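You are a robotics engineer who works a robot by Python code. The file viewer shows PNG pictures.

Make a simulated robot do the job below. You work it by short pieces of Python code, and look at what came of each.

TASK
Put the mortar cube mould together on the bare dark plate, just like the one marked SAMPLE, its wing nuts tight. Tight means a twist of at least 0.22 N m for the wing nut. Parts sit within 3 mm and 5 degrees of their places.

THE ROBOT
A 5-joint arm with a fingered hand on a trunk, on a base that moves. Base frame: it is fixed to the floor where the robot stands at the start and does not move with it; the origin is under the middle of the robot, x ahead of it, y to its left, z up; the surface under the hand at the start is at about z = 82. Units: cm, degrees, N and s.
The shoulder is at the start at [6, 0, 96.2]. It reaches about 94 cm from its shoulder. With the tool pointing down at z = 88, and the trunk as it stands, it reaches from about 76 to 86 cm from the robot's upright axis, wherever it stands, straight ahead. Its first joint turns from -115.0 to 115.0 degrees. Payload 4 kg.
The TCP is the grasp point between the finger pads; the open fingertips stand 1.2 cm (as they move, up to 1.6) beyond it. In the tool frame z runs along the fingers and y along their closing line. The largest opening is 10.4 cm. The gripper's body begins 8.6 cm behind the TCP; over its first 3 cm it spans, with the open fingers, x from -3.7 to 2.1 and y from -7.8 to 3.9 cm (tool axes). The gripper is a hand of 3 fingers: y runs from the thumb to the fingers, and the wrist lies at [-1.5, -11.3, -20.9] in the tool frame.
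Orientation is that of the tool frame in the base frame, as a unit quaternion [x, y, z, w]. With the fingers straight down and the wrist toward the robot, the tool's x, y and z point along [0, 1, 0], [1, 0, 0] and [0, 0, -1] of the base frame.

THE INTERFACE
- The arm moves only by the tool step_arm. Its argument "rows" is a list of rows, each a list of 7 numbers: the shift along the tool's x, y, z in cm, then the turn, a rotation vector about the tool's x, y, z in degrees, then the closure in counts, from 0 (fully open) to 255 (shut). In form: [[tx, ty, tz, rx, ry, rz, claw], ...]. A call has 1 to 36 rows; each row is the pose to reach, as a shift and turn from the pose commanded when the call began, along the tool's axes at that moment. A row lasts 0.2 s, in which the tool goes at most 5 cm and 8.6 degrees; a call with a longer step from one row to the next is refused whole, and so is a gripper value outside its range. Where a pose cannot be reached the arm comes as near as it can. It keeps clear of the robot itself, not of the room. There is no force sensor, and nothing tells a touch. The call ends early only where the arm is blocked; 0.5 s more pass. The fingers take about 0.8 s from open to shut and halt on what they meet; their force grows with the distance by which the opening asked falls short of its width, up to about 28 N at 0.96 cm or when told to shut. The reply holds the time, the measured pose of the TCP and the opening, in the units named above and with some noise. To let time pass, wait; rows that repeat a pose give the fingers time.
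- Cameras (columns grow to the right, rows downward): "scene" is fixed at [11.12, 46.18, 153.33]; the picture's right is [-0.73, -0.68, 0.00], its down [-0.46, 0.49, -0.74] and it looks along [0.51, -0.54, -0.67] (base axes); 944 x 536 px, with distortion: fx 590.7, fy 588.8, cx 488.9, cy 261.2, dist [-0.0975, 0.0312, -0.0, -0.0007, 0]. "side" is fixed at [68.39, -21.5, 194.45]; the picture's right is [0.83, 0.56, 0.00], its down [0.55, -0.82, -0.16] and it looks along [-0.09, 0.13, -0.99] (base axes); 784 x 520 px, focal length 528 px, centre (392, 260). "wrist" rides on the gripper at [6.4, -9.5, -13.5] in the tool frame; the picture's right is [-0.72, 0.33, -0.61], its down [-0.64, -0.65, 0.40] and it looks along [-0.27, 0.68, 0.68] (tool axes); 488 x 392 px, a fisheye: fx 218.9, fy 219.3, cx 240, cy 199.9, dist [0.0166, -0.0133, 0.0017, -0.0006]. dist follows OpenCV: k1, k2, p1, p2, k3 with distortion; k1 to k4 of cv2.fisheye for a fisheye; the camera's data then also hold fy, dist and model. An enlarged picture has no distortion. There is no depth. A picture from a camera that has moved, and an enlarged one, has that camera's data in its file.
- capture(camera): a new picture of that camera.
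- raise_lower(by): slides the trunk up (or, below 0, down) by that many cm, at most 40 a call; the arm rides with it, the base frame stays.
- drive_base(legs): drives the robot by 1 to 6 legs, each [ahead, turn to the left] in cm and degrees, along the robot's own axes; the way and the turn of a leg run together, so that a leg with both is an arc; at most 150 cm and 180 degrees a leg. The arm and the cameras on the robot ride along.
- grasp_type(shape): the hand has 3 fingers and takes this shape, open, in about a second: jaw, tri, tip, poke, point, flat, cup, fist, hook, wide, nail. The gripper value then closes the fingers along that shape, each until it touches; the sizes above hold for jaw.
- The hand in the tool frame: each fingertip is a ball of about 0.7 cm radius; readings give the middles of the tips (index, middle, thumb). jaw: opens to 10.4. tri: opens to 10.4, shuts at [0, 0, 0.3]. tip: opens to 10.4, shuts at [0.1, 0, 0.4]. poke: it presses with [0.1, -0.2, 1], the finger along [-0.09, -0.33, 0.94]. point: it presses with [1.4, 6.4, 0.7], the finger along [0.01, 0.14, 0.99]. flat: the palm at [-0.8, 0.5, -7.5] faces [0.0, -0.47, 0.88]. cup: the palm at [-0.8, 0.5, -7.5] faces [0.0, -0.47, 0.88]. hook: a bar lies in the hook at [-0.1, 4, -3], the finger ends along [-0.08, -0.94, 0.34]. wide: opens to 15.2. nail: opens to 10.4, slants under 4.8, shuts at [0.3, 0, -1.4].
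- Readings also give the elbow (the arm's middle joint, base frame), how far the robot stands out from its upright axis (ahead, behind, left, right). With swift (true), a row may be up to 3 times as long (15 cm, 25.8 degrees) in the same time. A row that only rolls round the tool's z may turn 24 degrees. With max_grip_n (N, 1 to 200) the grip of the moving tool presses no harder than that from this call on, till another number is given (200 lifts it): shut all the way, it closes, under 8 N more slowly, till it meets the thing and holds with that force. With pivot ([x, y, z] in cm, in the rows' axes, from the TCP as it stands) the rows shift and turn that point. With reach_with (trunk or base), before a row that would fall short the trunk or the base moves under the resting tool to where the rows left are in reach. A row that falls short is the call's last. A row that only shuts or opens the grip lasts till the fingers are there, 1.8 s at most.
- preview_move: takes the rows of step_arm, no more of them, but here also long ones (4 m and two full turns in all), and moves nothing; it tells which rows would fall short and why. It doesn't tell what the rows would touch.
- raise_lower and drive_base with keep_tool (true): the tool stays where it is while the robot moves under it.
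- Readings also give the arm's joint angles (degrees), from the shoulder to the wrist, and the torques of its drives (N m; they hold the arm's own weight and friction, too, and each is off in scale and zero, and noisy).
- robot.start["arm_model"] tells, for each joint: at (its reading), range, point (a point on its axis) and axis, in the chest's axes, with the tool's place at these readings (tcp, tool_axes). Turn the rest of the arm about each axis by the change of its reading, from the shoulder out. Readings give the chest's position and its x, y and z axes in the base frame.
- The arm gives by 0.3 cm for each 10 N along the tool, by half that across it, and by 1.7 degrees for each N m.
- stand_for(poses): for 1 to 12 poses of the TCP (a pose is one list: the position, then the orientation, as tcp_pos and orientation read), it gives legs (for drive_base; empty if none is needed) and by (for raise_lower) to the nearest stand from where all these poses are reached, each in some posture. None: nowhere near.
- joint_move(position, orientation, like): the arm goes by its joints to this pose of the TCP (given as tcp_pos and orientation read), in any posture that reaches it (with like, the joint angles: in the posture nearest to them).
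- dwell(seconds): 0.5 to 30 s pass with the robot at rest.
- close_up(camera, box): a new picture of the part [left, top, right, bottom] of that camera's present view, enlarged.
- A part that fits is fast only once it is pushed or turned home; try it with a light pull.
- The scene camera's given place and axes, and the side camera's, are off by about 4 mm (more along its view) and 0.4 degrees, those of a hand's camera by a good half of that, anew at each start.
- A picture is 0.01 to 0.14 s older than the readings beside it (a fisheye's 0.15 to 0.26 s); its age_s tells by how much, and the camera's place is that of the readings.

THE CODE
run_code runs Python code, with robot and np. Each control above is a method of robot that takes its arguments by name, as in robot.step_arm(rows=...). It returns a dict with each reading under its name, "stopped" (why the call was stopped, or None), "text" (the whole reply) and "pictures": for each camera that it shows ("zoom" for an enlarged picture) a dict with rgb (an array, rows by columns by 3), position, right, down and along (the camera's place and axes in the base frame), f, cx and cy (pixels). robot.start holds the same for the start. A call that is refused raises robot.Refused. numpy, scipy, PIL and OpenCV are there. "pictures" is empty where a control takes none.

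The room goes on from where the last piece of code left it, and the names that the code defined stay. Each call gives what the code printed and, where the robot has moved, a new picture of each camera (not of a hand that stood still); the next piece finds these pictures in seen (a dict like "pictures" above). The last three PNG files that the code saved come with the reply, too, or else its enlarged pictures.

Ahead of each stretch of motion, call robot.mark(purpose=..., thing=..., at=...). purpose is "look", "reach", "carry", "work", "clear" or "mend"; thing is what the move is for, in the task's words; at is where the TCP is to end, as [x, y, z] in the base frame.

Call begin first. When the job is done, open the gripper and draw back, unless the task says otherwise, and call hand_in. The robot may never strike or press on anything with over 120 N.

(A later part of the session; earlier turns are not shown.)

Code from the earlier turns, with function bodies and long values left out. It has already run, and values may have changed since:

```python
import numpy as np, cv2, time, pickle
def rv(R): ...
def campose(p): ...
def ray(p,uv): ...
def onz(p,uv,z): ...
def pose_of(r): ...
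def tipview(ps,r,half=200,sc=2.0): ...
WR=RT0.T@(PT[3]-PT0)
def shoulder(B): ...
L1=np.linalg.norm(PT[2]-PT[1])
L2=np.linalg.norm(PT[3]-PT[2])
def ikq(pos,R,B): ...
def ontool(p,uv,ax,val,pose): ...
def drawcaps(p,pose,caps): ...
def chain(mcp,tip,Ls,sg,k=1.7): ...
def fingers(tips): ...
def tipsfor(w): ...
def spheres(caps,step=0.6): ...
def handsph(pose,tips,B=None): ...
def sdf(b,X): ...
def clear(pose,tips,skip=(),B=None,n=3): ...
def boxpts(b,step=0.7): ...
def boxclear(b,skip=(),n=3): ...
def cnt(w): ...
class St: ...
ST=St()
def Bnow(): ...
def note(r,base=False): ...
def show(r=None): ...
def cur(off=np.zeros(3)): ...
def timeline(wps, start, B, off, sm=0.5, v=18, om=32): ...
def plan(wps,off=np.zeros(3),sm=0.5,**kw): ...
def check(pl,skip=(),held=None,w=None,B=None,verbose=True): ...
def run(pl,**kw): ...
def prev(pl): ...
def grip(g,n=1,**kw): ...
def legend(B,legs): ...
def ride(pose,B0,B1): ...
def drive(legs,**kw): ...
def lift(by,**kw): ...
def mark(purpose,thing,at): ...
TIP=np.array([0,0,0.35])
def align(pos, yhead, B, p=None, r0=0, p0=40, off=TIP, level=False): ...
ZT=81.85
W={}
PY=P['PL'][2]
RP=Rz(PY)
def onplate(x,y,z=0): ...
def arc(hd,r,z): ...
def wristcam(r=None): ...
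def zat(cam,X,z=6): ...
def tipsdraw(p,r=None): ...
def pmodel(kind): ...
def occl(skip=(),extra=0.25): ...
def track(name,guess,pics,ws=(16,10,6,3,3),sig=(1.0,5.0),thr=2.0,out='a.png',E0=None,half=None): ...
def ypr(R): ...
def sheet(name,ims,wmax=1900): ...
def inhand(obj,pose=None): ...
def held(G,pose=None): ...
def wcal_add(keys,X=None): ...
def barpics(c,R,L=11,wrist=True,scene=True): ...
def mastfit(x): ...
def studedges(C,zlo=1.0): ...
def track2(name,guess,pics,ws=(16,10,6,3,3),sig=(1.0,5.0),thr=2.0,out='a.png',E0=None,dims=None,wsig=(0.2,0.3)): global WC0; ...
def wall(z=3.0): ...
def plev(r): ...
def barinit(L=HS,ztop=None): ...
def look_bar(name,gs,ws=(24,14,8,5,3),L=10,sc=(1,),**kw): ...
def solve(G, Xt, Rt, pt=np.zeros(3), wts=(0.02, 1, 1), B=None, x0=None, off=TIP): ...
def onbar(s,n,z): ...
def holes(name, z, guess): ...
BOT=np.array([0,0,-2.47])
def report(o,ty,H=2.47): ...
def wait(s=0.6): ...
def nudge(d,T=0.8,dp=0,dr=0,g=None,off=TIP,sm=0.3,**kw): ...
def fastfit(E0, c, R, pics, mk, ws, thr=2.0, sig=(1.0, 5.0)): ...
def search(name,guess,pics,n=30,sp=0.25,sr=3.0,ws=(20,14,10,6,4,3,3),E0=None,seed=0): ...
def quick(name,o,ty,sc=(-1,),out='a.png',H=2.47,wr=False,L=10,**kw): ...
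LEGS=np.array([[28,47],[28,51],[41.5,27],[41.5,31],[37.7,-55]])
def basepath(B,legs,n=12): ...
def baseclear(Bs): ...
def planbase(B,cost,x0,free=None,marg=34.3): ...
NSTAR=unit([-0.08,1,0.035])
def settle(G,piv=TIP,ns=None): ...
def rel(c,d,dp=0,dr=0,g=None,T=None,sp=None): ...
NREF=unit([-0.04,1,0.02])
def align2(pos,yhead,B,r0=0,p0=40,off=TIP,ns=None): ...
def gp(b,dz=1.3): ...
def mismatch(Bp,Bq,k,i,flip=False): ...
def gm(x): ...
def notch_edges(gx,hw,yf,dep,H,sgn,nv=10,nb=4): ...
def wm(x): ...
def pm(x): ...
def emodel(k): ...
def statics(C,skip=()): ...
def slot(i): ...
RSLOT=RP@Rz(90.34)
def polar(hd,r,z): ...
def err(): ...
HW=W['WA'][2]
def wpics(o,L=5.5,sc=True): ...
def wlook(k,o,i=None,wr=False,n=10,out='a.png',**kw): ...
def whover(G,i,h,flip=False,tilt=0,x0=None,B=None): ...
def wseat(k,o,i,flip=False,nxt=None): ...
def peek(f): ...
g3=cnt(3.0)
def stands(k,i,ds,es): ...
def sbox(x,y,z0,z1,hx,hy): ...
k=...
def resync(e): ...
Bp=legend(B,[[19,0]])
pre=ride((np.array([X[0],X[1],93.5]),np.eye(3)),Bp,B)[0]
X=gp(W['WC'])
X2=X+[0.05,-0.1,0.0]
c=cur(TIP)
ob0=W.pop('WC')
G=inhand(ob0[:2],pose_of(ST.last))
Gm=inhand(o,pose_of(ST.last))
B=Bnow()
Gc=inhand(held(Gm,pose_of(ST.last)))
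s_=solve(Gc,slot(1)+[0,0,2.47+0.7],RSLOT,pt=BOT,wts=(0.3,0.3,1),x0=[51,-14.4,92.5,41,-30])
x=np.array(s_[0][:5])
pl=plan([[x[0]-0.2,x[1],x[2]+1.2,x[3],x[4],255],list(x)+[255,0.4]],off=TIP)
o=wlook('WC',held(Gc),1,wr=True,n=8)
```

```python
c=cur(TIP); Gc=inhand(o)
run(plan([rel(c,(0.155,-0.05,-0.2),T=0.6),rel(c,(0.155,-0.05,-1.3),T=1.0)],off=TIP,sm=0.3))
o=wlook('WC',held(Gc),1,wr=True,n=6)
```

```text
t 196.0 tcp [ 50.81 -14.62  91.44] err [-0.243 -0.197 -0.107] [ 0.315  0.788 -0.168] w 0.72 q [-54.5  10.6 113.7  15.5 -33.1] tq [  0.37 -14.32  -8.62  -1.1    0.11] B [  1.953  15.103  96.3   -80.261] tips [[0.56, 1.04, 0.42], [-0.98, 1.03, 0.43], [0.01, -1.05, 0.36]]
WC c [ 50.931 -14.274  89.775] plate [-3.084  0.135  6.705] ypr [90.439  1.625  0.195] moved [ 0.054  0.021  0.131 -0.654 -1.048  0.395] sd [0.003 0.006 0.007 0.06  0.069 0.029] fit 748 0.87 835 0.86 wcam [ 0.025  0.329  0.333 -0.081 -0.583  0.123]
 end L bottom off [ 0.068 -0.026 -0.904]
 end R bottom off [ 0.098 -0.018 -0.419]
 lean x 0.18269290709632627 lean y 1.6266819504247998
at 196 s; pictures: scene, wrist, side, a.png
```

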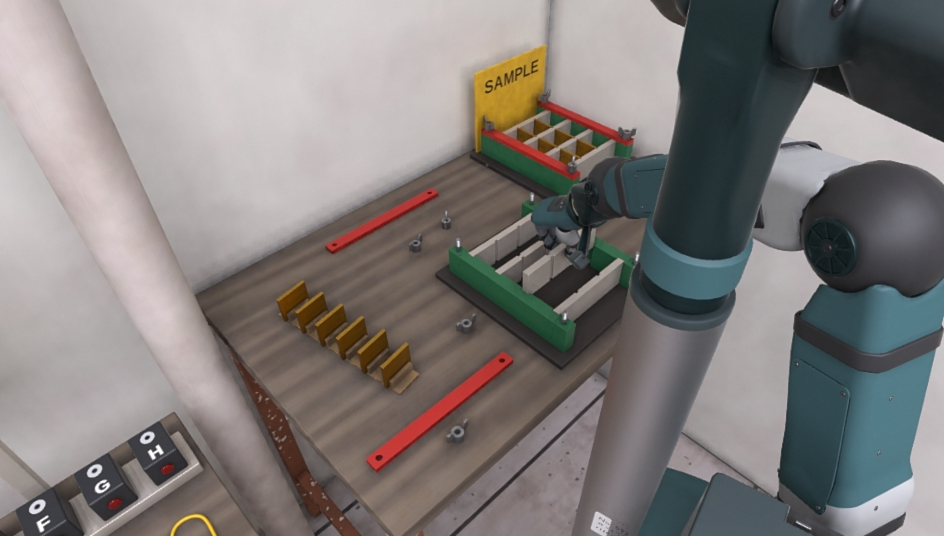

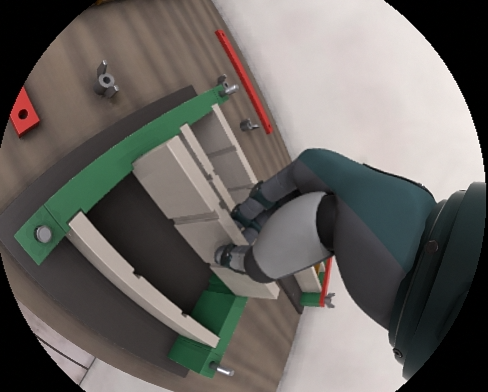

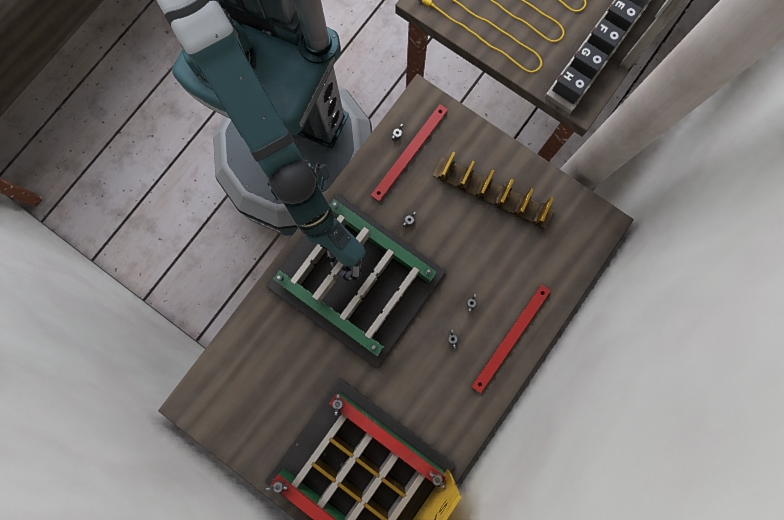

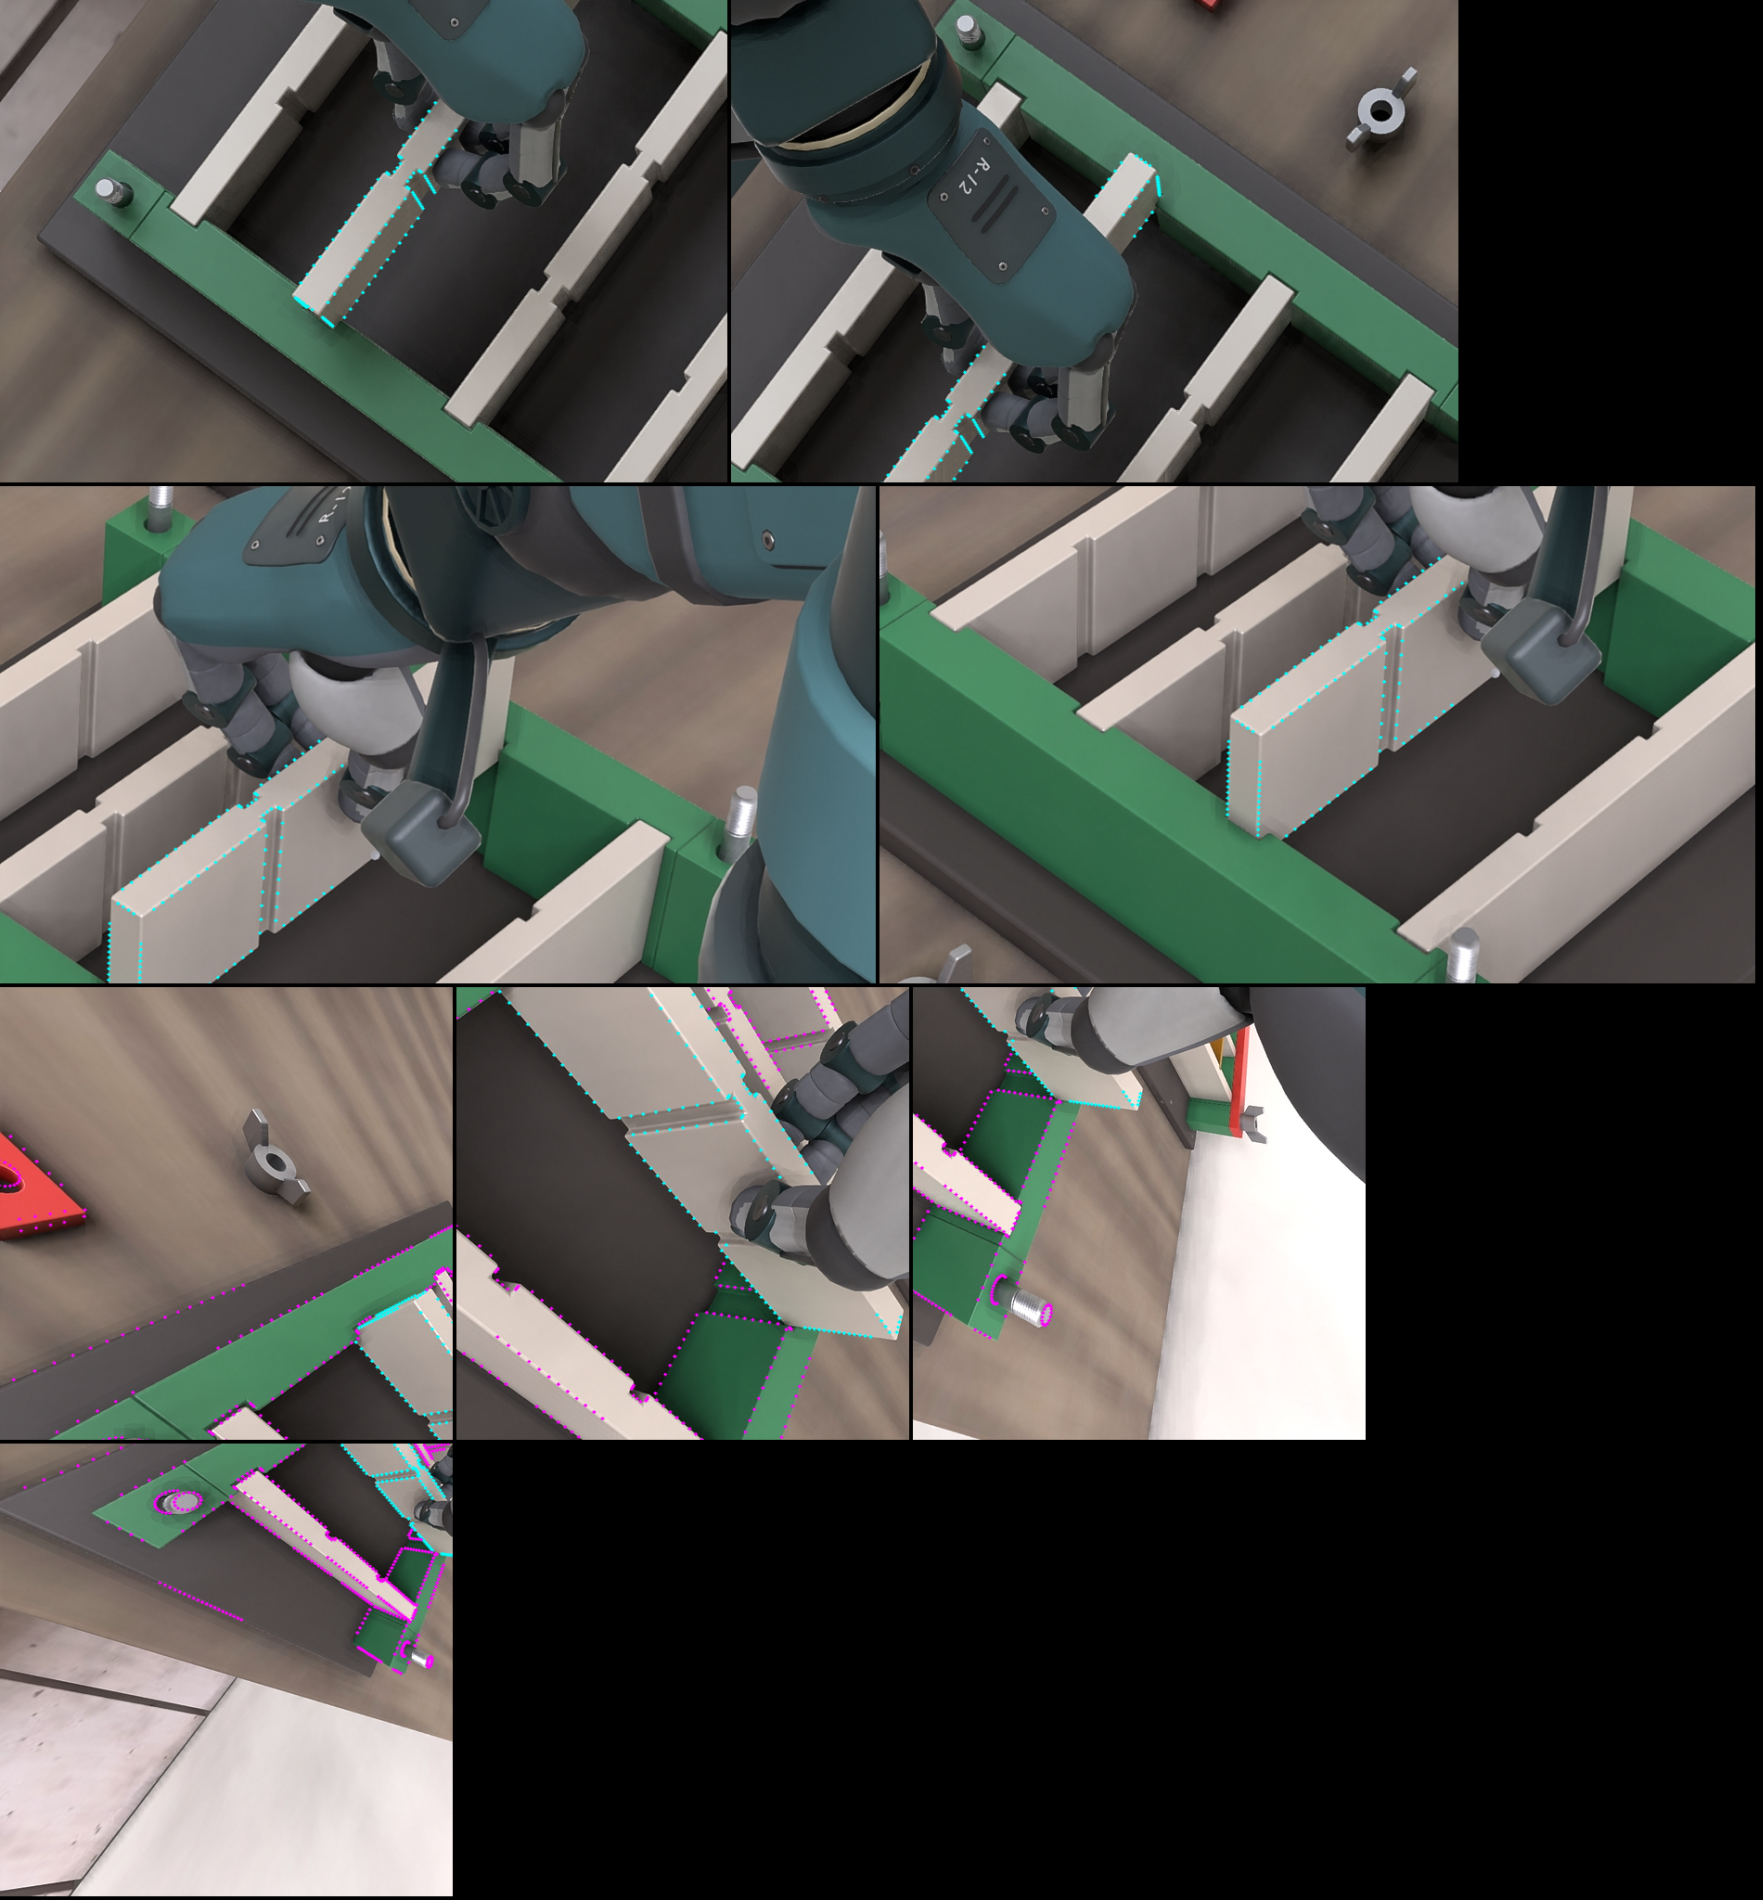

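```python
c=cur(TIP)
run(plan([rel(c,(-0.08,-0.04,-3.7),T=1.4),rel(c,(-0.08,-0.04,-4.55),T=0.8)],off=TIP,sm=0.3),max_grip_n=9)
o=wlook('WC',(slot(1),RSLOT),1,wr=False,n=6)
```

```text
t 198.8 tcp [ 50.84 -14.6   87.29] err [-0.132 -0.141  0.293] [ 0.073  0.52  -0.209] w 0.7 q [-54.5  14.3 116.8   8.5 -33.1] tq [ -0.46 -10.65  -4.45   0.18   0.17] B [  1.947  15.103  96.305 -80.26 ] tips [[0.56, 1.04, 0.42], [-1.18, 1.11, 0.36], [0.01, -1.05, 0.36]]
WC c [ 50.83  -14.275  85.505] plate [-3.184  0.13   2.435] ypr [90.205  0.009 -0.135] moved [-0.     0.     0.    -0.005  0.009 -0.001] sd [0.004 0.007 0.009 0.091 0.08  0.045] fit 340 0.92 12 1.0 wcam [-0.051  0.31   0.339  0.002 -0.392  0.135]
 end L bottom off [ 0.016  0.043 -4.934]
 end R bottom off [-0.024  0.043 -4.931]
 lean x -0.1346880111912983 lean y 0.008989131078777144
at 199 s; pictures: scene, wrist, side, a.png
```

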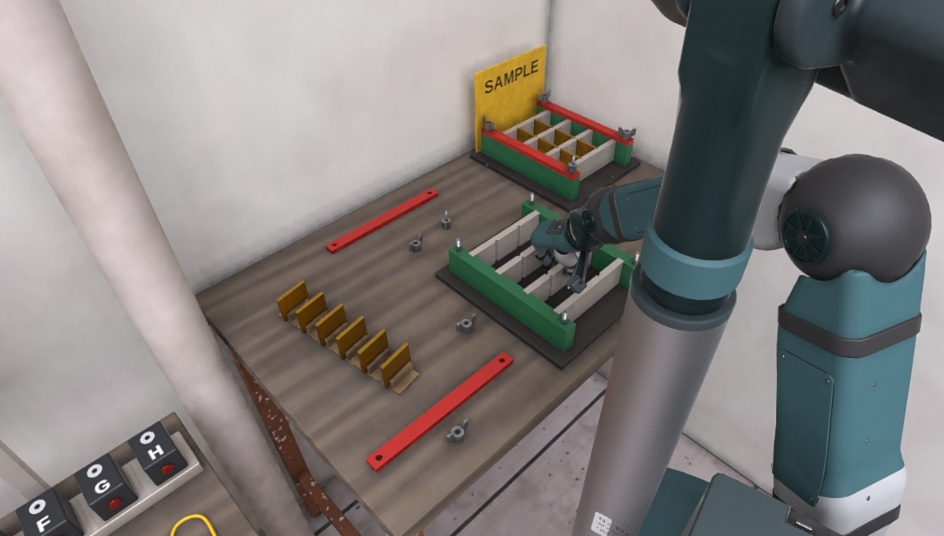

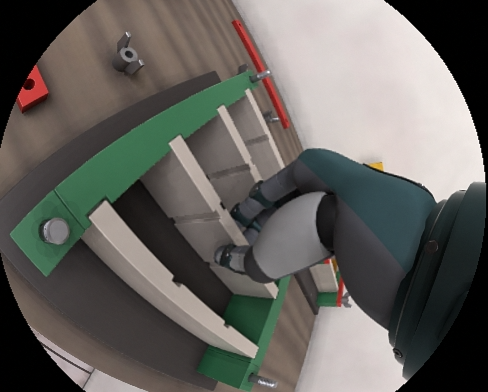

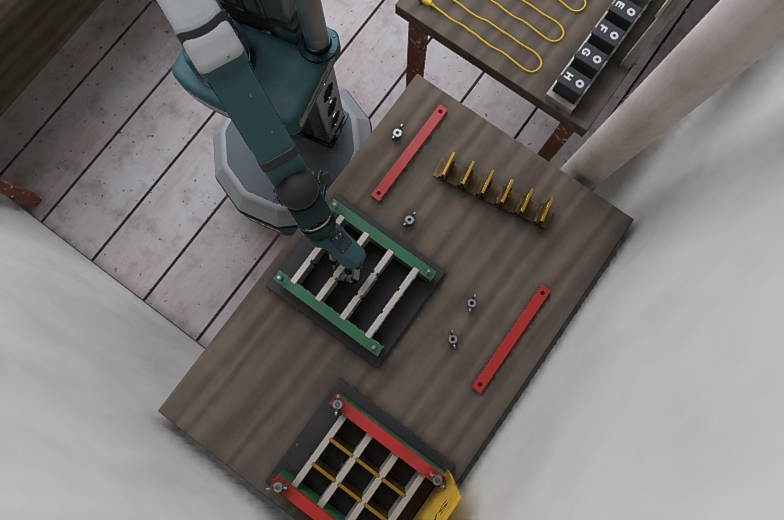

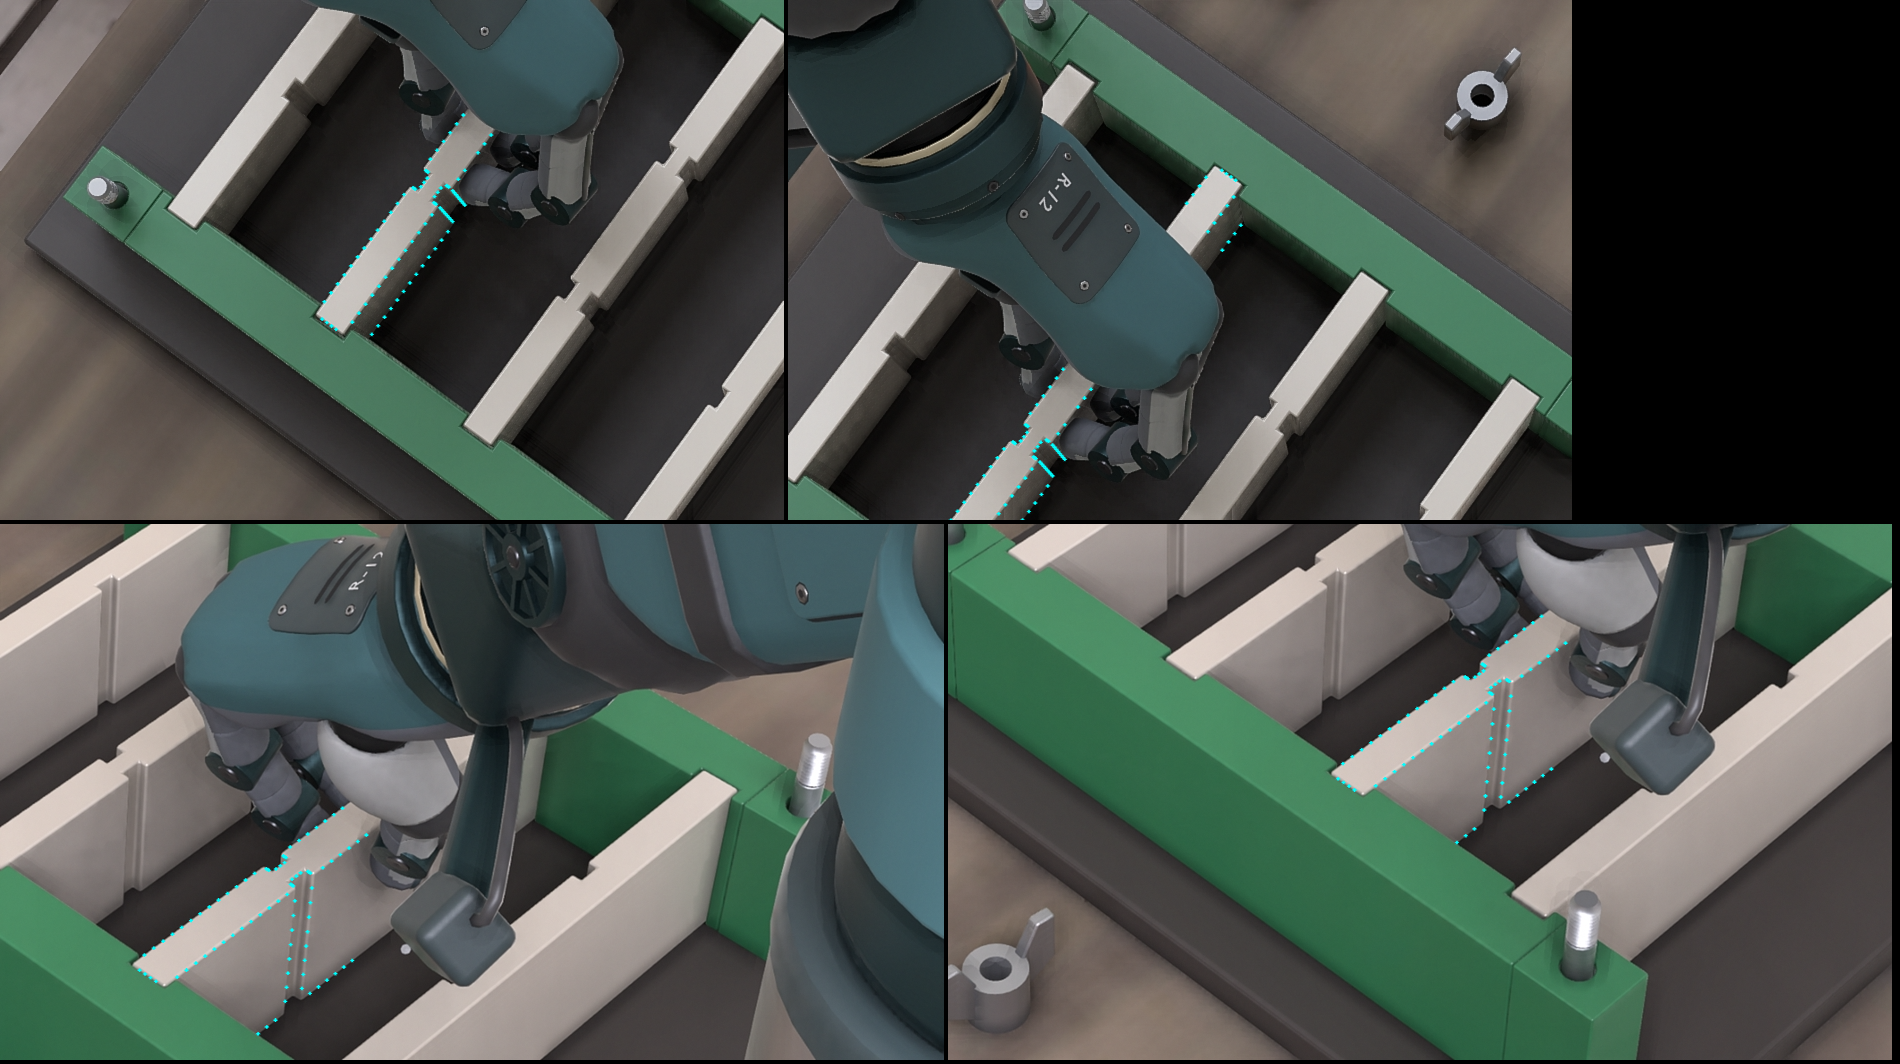

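```python
W['WC']=(o[0],o[1],np.array(HW))
print(L1,L2,WR,NSTAR,NREF,LEGS)
B=Bnow()
for legs in ([[13,35]],[[15,35]],[[12,45]]):
    Bp=legend(B,legs); X=np.array([88.08,-6.83,ZT+0.7])
    x,pose=align2(X,-2.4,Bp,ns=np.array([0,1.,0])); print(legs,Bp,x,np.round(ikq(*pose,Bp)),baseclear(basepath(B,legs)).min())
def aang(R,n):  # lean of the hand about the pinch normal
    l=np.cross([0,0,1.],n); return np.degrees(np.arctan2(R[:,2]@l,-R[2,2]))
NY=np.array([0,1.,0]); nT=RP@np.array([0,-1.,0])
TG={'NL':(-6.31,2.9),'NR':(-6.31,-2.74),'ML':(-0.06,2.93),'MR':(-0.06,-2.71),'FL':(6.21,2.94),'FR':(6.21,-2.70)}
def evalstand(Bq):
    out=[]
    for k,(u,v) in list(TG.items())+[('R2',(-1,-9.28)),('R1',(-1,9.28))]:
        X=onplate(u+1.0,v); X[2]=89
        x,pose=align2(X,PY-90,Bq,r0=-55,p0=55,ns=NY); q=ikq(*pose,Bq)
        out.append('%s a%.0f e%.1f q3 %.0f'%(k,aang(pose[1],nT),np.degrees(np.arccos(min(1,pose[1][:,1]@nT))),q[2]))
    return out
for bx,by,hb in ((-6.3,47,0),(-6.3,47,-20),(-6.3,50,0),(-6.3,50,-20),(-6.3,52,-10),(-6.3,54,-30),(-5,42,10),(-6.3,48,20)):
    Bq=np.array([bx,by,100,hb]); print(Bq,shoulder(Bq)[:2],evalstand(Bq))
```

```text
34.14193609038597 35.6587002006523 [ -1.505 -11.347 -20.929] [-0.08   0.996  0.035] [-0.04   0.999  0.02 ] [[ 28.   47. ]
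 [ 28.   51. ]
 [ 41.5  27. ]
 [ 41.5  31. ]
 [ 37.7 -55. ]]
[[13, 35]] [  7.806   3.723  96.305 -45.26 ] [37.069 -4.07 ] [-40.  56.  53.  34.  -4.] 40.95266281949946
[[15, 35]] [  8.707   1.972  96.305 -45.26 ] [37.027 -2.588] [-41.  54.  58.  32.  -3.] 41.2524401353018
[[12, 45]] [  8.186   5.211  96.305 -35.26 ] [37.161 -6.198] [-28.  54.  57.  32.  -6.] 39.8067370840406
[ -6.3  47.  100.    0. ] [-0.3  46.99] ['NL a38 e0.0 q3 78', 'NR a35 e0.0 q3 61', 'ML a44 e0.0 q3 69', 'MR a40 e0.0 q3 48', 'FL a51 e0.0 q3 57', 'FR a45 e0.0 q3 20', 'R2 a35 e0.0 q3 nan', 'R1 a50 e0.0 q3 88']
[ -6.3  47.  100.  -20. ] [-0.665 44.938] ['NL a40 e0.0 q3 84', 'NR a36 e0.0 q3 67', 'ML a47 e0.0 q3 75', 'MR a42 e0.0 q3 56', 'FL a54 e0.0 q3 63', 'FR a48 e0.0 q3 39', 'R2 a36 e0.0 q3 nan', 'R1 a54 e0.0 q3 92']
[ -6.3  50.  100.    0. ] [-0.3  49.99] ['NL a36 e0.0 q3 69', 'NR a33 e0.0 q3 48', 'ML a42 e0.0 q3 58', 'MR a38 e0.0 q3 26', 'FL a48 e0.0 q3 43', 'FR a43 e0.0 q3 nan', 'R2 a33 e0.0 q3 nan', 'R1 a47 e0.0 q3 80']
[ -6.3  50.  100.  -20. ] [-0.665 47.938] ['NL a38 e0.0 q3 75', 'NR a34 e0.0 q3 56', 'ML a44 e0.0 q3 65', 'MR a39 e0.0 q3 41', 'FL a51 e0.0 q3 52', 'FR a45 e0.0 q3 nan', 'R2 a35 e0.0 q3 nan', 'R1 a50 e0.0 q3 85']
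[ -6.3  52.  100.  -10. ] [-0.393 50.948] ['NL a36 e0.0 q3 66', 'NR a33 e0.0 q3 43', 'ML a41 e0.0 q3 54', 'MR a37 e0.0 q3 nan', 'FL a47 e0.0 q3 36', 'FR a42 e0.0 q3 nan', 'R2 a33 e0.0 q3 nan', 'R1 a46 e0.0 q3 77']
[ -6.3  54.  100.  -30. ] [-1.109 50.991] ['NL a36 e0.0 q3 65', 'NR a33 e0.0 q3 41', 'ML a42 e0.0 q3 53', 'MR a38 e0.0 q3 nan', 'FL a48 e0.0 q3 33', 'FR a43 e0.0 q3 nan', 'R2 a33 e0.0 q3 nan', 'R1 a47 e0.0 q3 76']
[ -5  42 100  10] [ 0.911 43.032] ['NL a40 e0.0 q3 90', 'NR a36 e0.0 q3 75', 'ML a47 e0.0 q3 82', 'MR a42 e0.0 q3 66', 'FL a55 e0.0 q3 72', 'FR a48 e0.0 q3 53', 'R2 a36 e0.0 q3 40', 'R1 a54 e0.0 q3 99']
[ -6.3  48.  100.   20. ] [-0.658 50.043] ['NL a37 e0.0 q3 69', 'NR a33 e0.0 q3 47', 'ML a42 e0.0 q3 58', 'MR a38 e0.0 q3 23', 'FL a48 e0.0 q3 41', 'FR a43 e0.0 q3 nan', 'R2 a34 e0.0 q3 nan', 'R1 a47 e0.0 q3 79']
at 199 s; pictures: none, as the robot has not moved
```

```python
s=robot.capture(camera='scene')['pictures']['scene']; t=robot.capture(camera='side')['pictures']['side']
def vline(p,uv):
    o_,d=ray(p,np.array(uv,float)) if isinstance(ray(p,np.array(uv,float)),tuple) else (campose(p)[0],ray(p,np.array(uv,float)))
    return np.array(o_).ravel(),np.array(d).ravel()
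o1,d1=vline(s,(150,230)); o2,d2=vline(t,(680,90))
A=np.array([d1[:2],-d2[:2]]).T; k=np.linalg.solve(A,o2[:2]-o1[:2]); print(o1+k[0]*d1,o2+k[1]*d2)
POLE=(o1+k[0]*d1)[:2]
W['pole']=(np.r_[POLE,120],np.eye(3),np.array([5,5,120.]))
B=Bnow(); legs=[[14,35]]; Bp=legend(B,legs)
X=np.array([88.08,-6.83,ZT+0.7]); x,pose=align2(X,-2.4,Bp,ns=NY)
pre=ride((np.array([81,-6.5,95.5]),np.eye(3)),Bp,B)[0]; print(pre,x)
c=cur(TIP)
pl=plan([[None]*5+[g3,-0.6],[c[0],c[1],90.6,c[3],c[4],g3,0.6],[c[0]+0.5,c[1]-2,94.5,c[3],c[4],g3],[pre[0],pre[1],95.5,x[0],x[1],g3]],off=TIP)
check(pl)
Pe=pl[-1][0]
for Bi in basepath(B,legs,n=6):
    Bi=np.array(Bi); Bi=Bi if len(Bi)==4 else np.array([Bi[0],Bi[1],B[2],Bi[2]])
    P_=ride(Pe,B,Bi); print(np.round(P_[0],1),clear(P_,tipsfor(10.4),B=Bi))
```

```text
Traceback (most recent call last):
  File "code98", line 5, in <module>
    o1,d1=vline(s,(150,230)); o2,d2=vline(t,(680,90))
          ~~~~~^^^^^^^^^^^^^
  File "code98", line 3, in vline
    o_,d=ray(p,np.array(uv,float)) if isinstance(ray(p,np.array(uv,float)),tuple) else (campose(p)[0],ray(p,np.array(uv,float)))
                                                 ~~~^^^^^^^^^^^^^^^^^^^^^^
KeyError: 'cam'
at 199 s; pictures: none, as the robot has not moved
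```

```python
s['cam']='scene'; t['cam']='side'
print(ray(s,np.array([150,230.])))
def vline(p,uv):
    a=onz(p,np.array(uv,float),100).ravel(); b=onz(p,np.array(uv,float),80).ravel(); return a,b-a
o1,d1=vline(s,(150,230)); o2,d2=vline(t,(680,90))
A=np.array([d1[:2],-d2[:2]]).T; k=np.linalg.solve(A,o2[:2]-o1[:2]); print(o1+k[0]*d1,o2+k[1]*d2)
POLE=(o1+k[0]*d1)[:2]
W['pole']=(np.r_[POLE,120],np.eye(3),np.array([5,5,120.]))
B=Bnow(); legs=[[14,35]]; Bp=legend(B,legs)
X=np.array([88.08,-6.83,ZT+0.7]); x,pose=align2(X,-2.4,Bp,ns=NY)
pre=ride((np.array([81,-6.5,95.5]),np.eye(3)),Bp,B)[0]; print(pre,x)
c=cur(TIP)
pl=plan([[None]*5+[g3,-0.6],[c[0],c[1],90.6,c[3],c[4],g3,0.6],[c[0]+0.5,c[1]-2,94.5,c[3],c[4],g3],[pre[0],pre[1],95.5,x[0],x[1],g3]],off=TIP)
check(pl)
Pe=pl[-1][0]
for Bi in basepath(B,legs,n=6):
    Bi=np.array(Bi); Bi=Bi if len(Bi)==4 else np.array([Bi[0],Bi[1],B[2],Bi[2]])
    P_=ride(Pe,B,Bi); print(np.round(P_[0],1),clear(P_,tipsfor(10.4),B=Bi))
```

```text
(array([ 10.454,  46.242, 154.319]), array([ 0.823, -0.153, -0.547]))
[ 83.046  32.712 106.039] [ 83.046  32.712 121.269]
[ 56.174 -34.279  95.5  ] [37.046 -3.334]
rows 16 joint margin 28.6 q_end [-39.949  34.2    70.631  38.128  -3.334] hand [(-0.61, 'WC', 0), (1.19, 'WD', 3), (1.65, 'WA', 3), (2.6, 'plate', 1), (5.77, 'sm_nut1-1', 15)] held []
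[ 61.4 -30.8  95.8] [(2.97, 'sm_nut1-1'), (5.82, 'sm_bar1'), (7.15, 'sm_body')]
[ 66.3 -26.8  95.8] [(5.72, 'sFR'), (5.85, 'sm_nut1-1'), (6.83, 'G2')]
[ 70.7 -22.3  95.8] [(5.51, 'sFR'), (6.94, 'WB'), (7.36, 'G2')]
[ 74.7 -17.4  95.8] [(8.3, 'WB'), (9.24, 'sFR'), (9.97, 'G2')]
[ 78.1 -12.1  95.8] [(8.45, 'sFL'), (9.3, 'G1'), (10.33, 'WB')]
[81.  -6.5 95.8] [(9.22, 'sFL'), (10.04, 'G1'), (10.26, 'n3')]
at 199 s; pictures: none, as the robot has not moved
```

```python
W['pole']=(np.r_[POLE,120],np.eye(3),np.array([4,4,120.]))
pre=ride((np.array([81,-6.5,96.5]),np.eye(3)),Bp,B)[0]
pl=plan([[None]*5+[g3,-0.6],[c[0],c[1],90.6,c[3],c[4],g3,0.6],[c[0]+0.5,c[1]-2,94.5,c[3],c[4],g3],[pre[0],pre[1],96.5,x[0],x[1],g3]],off=TIP)
mark('clear','last inner long wall',pre)
run(pl)
mark('reach','far red clamp bar',[88.1,-6.8,82.9])
r=robot.grasp_type(shape='tip'); note(r); ST.g=0; show(); print(r['text'][:400])
drive(legs)
B=Bnow(); print(cur(TIP))
o=wlook('WC',W['WC'],1,wr=False,n=4,out='b.png'); W['WC']=(o[0],o[1],np.array(HW))
```

```text
t 203.0 tcp [ 56.18 -34.59  96.77] err [-0.001 -0.321 -0.08 ] [0.221 0.788 0.354] w 2.88 q [-39.7  34.8  67.7  41.1  -3.9] tq [  0.31 -20.45  -8.17  -0.78   0.04] B [  1.946  15.102  96.304 -80.26 ] tips [[0.59, 2.11, 0.35], [-1.08, 2.17, 0.4], [-0.02, -2.31, 0.3]]
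t 203.9 tcp [ 56.18 -34.58  96.78] err [-0.001 -0.311 -0.07 ] [0.221 0.788 0.354] w 10.26 q [-39.7  34.8  67.8  41.1  -3.9] tq [  0.39 -19.86  -8.27  -0.69   0.08] B [  1.945  15.1    96.303 -80.26 ] tips [[0.12, 5.73, 0.32], [-0.96, -0.33, -4.3], [-0.02, -5.84, 0.23]]
time_s: 203.9
tcp_pos: [56.18, -34.58, 96.78]
orientation: [0.896, 0.444, -0.021, 0.003]
grip_width: 10.26
shape: tip
fingertips: [[0.12, 5.73, 0.32], [-0.96, -0.33, -4.3], [-0.02, -5.84, 0.23]]
joint angles: [-39.7, 34.8, 0.0, 67.8, 0.0, 41.1, -3.9]
joint torques: [0.39, -19.86, 0.16, -8.27, 0.04, -0.69, 0.08]
elbow: [19.68, -5.05, 122.07]
trunk travel left (down, up): [-47.5, 51.5]
robot x, y, h
wanted [  8.254   2.845  96.303 -45.26 ] got [  8.19    2.76   96.18  -45.822] [8.26, 2.47, -45.5]
t 206.4 tcp [81.18 -7.67 96.63] err [ 0.175 -0.257 -0.07 ] [-0.081  0.756 -0.044] w 9.57 q [-39.7  34.8  67.7  41.1  -3.5] tq [  1.01 -19.52  -8.21  -0.73   0.06] B [  8.19    2.76   96.18  -45.822] tips [[0.12, 5.73, 0.32], [-0.85, -0.29, -4.69], [-0.02, -5.84, 0.23]]
[81.005 -7.425 96.35  37.046 -3.418]
WC c [ 50.827 -14.273  85.516] plate [-3.188  0.132  2.446] ypr [90.257  0.003 -0.108] moved [-0.     0.     0.    -0.008  0.003 -0.   ] sd [0.002 0.005 0.004 0.049 0.049 0.027] fit 660 0.93 12 1.0 wcam [-0.051  0.31   0.339  0.002 -0.392  0.135]
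 end L bottom off [ 0.004  0.045 -4.921]
 end R bottom off [-0.021  0.045 -4.921]
 lean x -0.108268048034497 lean y 0.0022721070757187843
at 207 s; pictures: scene, wrist, side, b.png
```

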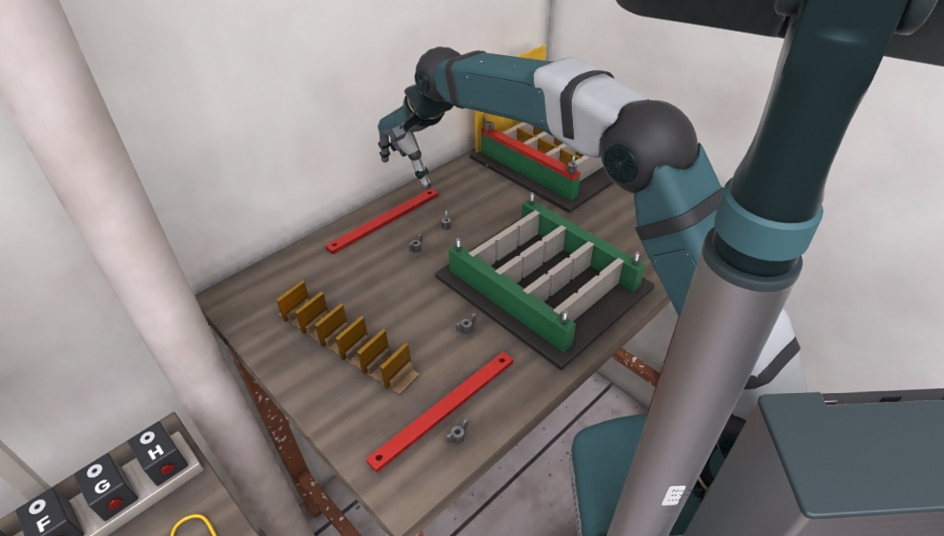

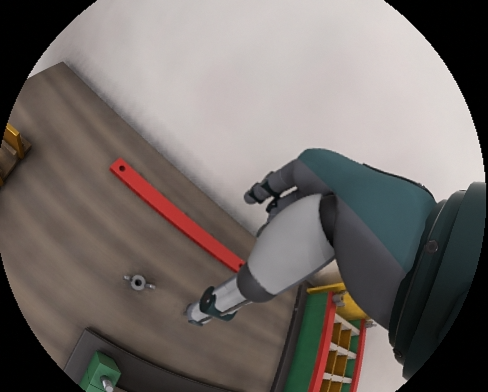

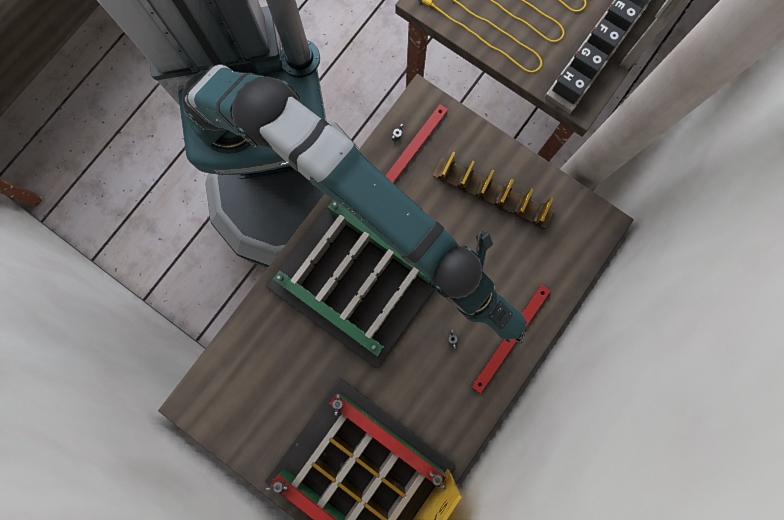

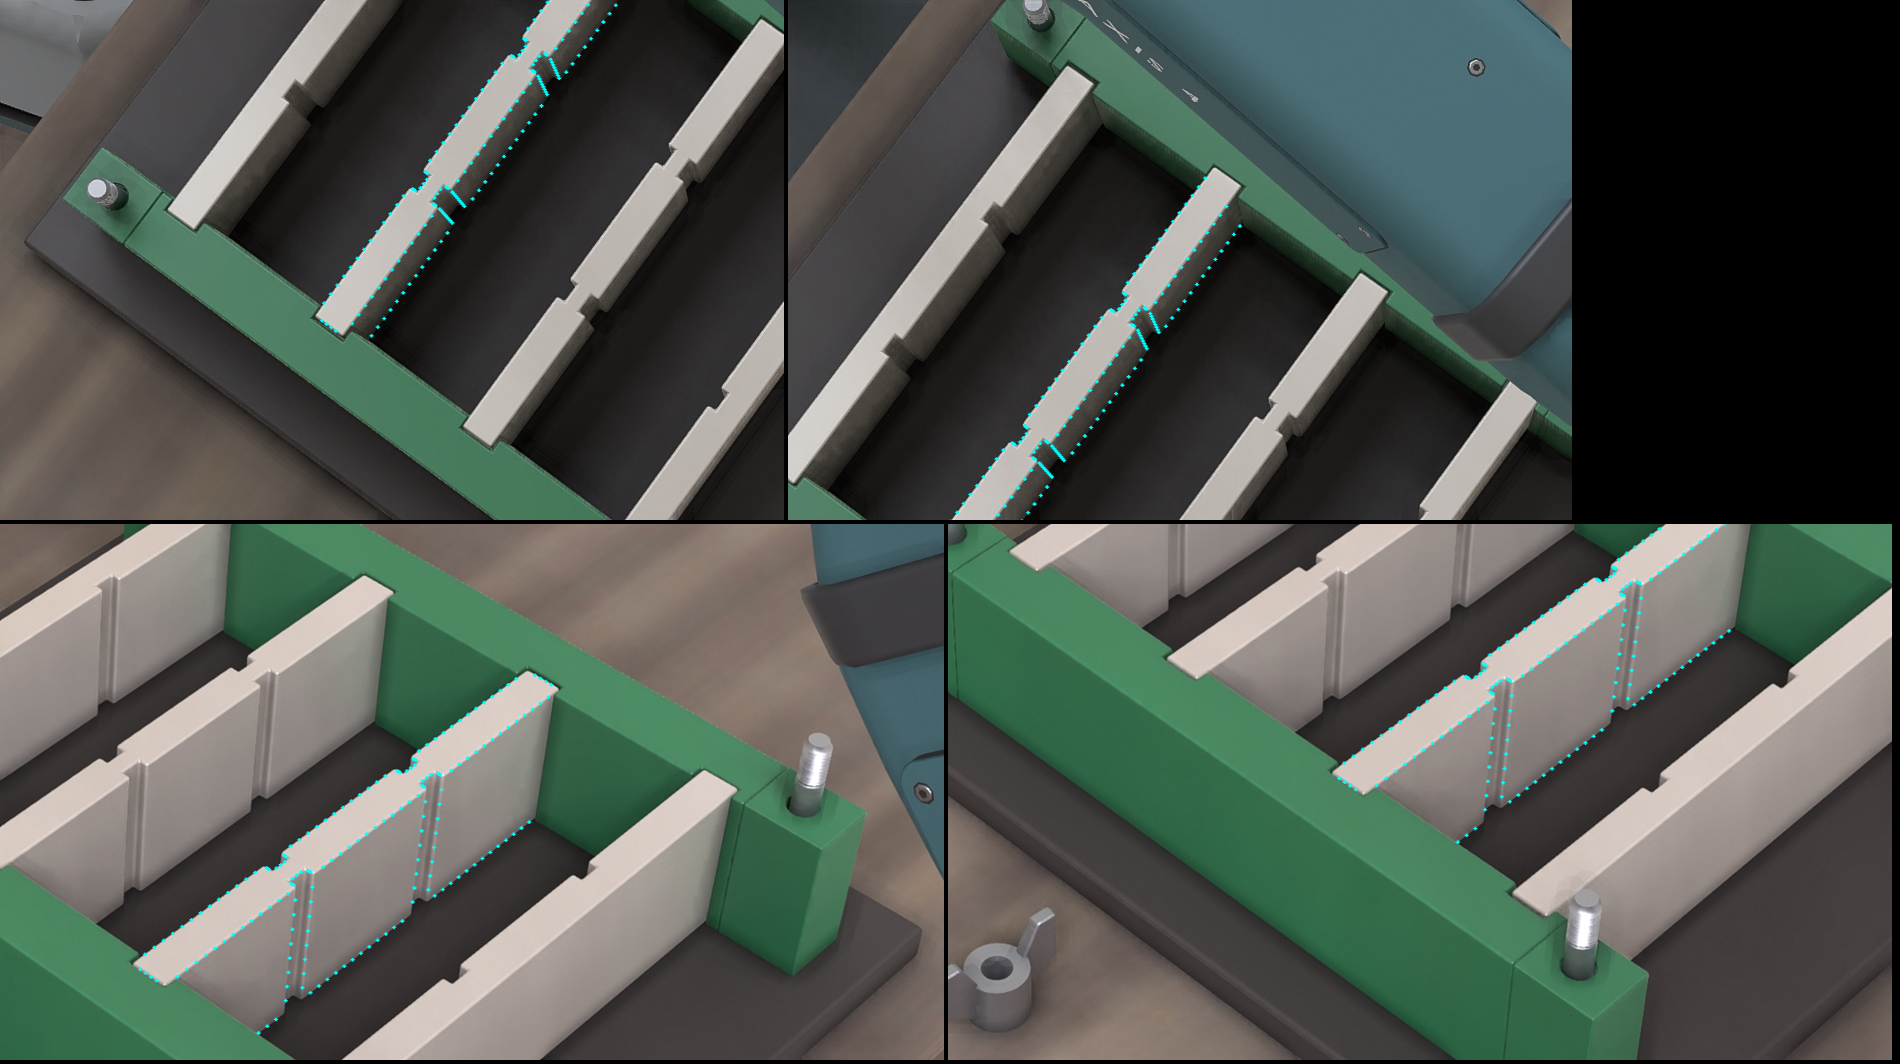

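```python
tipsfor_jaw=tipsfor
def tipsfor(w):
    if ST.last['shape']=='tip': return np.array([[0.12,w/2+0.7,0.38],[-0.87,-0.3,-4.7],[0,-w/2-0.72,0.3]])
    return tipsfor_jaw(w)
B=Bnow()
o=quick('R2',W['R2'][:2],None,sc=(-1,1),H=0.475,wr=True) if False else None
X=np.array([88.08,-6.83,ZT+0.7]); x,pose=align2(X,-2.4,B,ns=NY); print(x)
g36=cnt(3.7)
pl=plan([[86.5,-6.9,89,x[0],x[1],g36],[X[0],X[1],ZT+2.3,x[0],x[1],g36,0.6]],off=TIP)
check(pl)
run(pl)
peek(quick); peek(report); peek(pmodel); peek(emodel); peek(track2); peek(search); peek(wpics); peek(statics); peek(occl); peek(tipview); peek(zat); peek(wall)
ims=[]
for cam in ('scene','side'):
    p=zat(cam,X+[0,0,2],z=6); tipsdraw(p); ims.append(p['rgb'] if tipsdraw(p) is None else tipsdraw(p))
sheet('a.png',ims)
```

```text
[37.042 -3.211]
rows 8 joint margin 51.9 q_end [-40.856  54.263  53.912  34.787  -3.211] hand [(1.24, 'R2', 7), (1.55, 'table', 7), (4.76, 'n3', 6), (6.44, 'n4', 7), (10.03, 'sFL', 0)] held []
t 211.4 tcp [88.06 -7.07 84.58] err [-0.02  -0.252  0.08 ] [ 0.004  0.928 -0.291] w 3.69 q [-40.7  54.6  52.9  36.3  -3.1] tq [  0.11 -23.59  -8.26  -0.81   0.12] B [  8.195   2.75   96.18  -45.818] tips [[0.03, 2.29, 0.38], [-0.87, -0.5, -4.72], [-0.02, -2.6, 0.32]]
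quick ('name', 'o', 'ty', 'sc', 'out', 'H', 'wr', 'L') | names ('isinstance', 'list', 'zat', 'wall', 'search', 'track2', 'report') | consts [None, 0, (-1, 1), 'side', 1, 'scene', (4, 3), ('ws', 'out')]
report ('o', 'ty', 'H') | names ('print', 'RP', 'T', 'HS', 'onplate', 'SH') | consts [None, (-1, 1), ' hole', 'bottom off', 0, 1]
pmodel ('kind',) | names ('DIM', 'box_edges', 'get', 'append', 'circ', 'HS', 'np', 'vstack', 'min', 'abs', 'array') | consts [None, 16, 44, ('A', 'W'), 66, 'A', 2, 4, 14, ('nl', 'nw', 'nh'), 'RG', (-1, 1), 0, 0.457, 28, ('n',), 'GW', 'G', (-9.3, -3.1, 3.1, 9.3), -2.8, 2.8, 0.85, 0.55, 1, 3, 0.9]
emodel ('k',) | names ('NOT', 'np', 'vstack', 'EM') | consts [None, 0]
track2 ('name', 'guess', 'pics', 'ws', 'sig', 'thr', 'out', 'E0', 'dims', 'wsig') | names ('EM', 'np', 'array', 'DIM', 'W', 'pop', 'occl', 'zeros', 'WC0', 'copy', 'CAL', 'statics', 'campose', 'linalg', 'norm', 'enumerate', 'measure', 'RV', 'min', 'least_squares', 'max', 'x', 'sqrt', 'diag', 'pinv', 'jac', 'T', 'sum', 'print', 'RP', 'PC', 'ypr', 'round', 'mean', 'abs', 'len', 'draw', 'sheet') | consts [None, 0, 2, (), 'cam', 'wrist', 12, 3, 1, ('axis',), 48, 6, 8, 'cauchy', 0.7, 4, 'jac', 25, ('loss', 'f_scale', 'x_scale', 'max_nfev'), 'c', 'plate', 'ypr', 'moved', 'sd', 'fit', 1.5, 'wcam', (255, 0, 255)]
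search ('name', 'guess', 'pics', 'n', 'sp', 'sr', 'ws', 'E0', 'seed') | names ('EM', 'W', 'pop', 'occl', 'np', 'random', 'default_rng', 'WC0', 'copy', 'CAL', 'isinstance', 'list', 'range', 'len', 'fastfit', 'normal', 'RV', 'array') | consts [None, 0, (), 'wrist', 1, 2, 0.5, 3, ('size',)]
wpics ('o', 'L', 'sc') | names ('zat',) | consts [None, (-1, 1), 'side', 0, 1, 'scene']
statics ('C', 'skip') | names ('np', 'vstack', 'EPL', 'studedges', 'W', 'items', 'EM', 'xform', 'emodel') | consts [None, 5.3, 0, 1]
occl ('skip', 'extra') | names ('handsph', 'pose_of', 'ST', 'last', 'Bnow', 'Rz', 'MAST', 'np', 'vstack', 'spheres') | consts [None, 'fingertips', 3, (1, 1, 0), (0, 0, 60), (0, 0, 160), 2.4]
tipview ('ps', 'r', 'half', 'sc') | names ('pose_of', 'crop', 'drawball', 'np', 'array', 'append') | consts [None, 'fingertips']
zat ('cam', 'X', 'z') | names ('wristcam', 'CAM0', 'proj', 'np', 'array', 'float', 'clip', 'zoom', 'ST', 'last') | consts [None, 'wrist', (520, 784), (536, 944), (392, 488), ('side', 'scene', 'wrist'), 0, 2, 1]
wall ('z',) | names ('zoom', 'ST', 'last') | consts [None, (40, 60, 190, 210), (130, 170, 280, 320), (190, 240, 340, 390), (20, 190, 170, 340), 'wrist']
at 211 s; pictures: scene, wrist, side, a.png
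```

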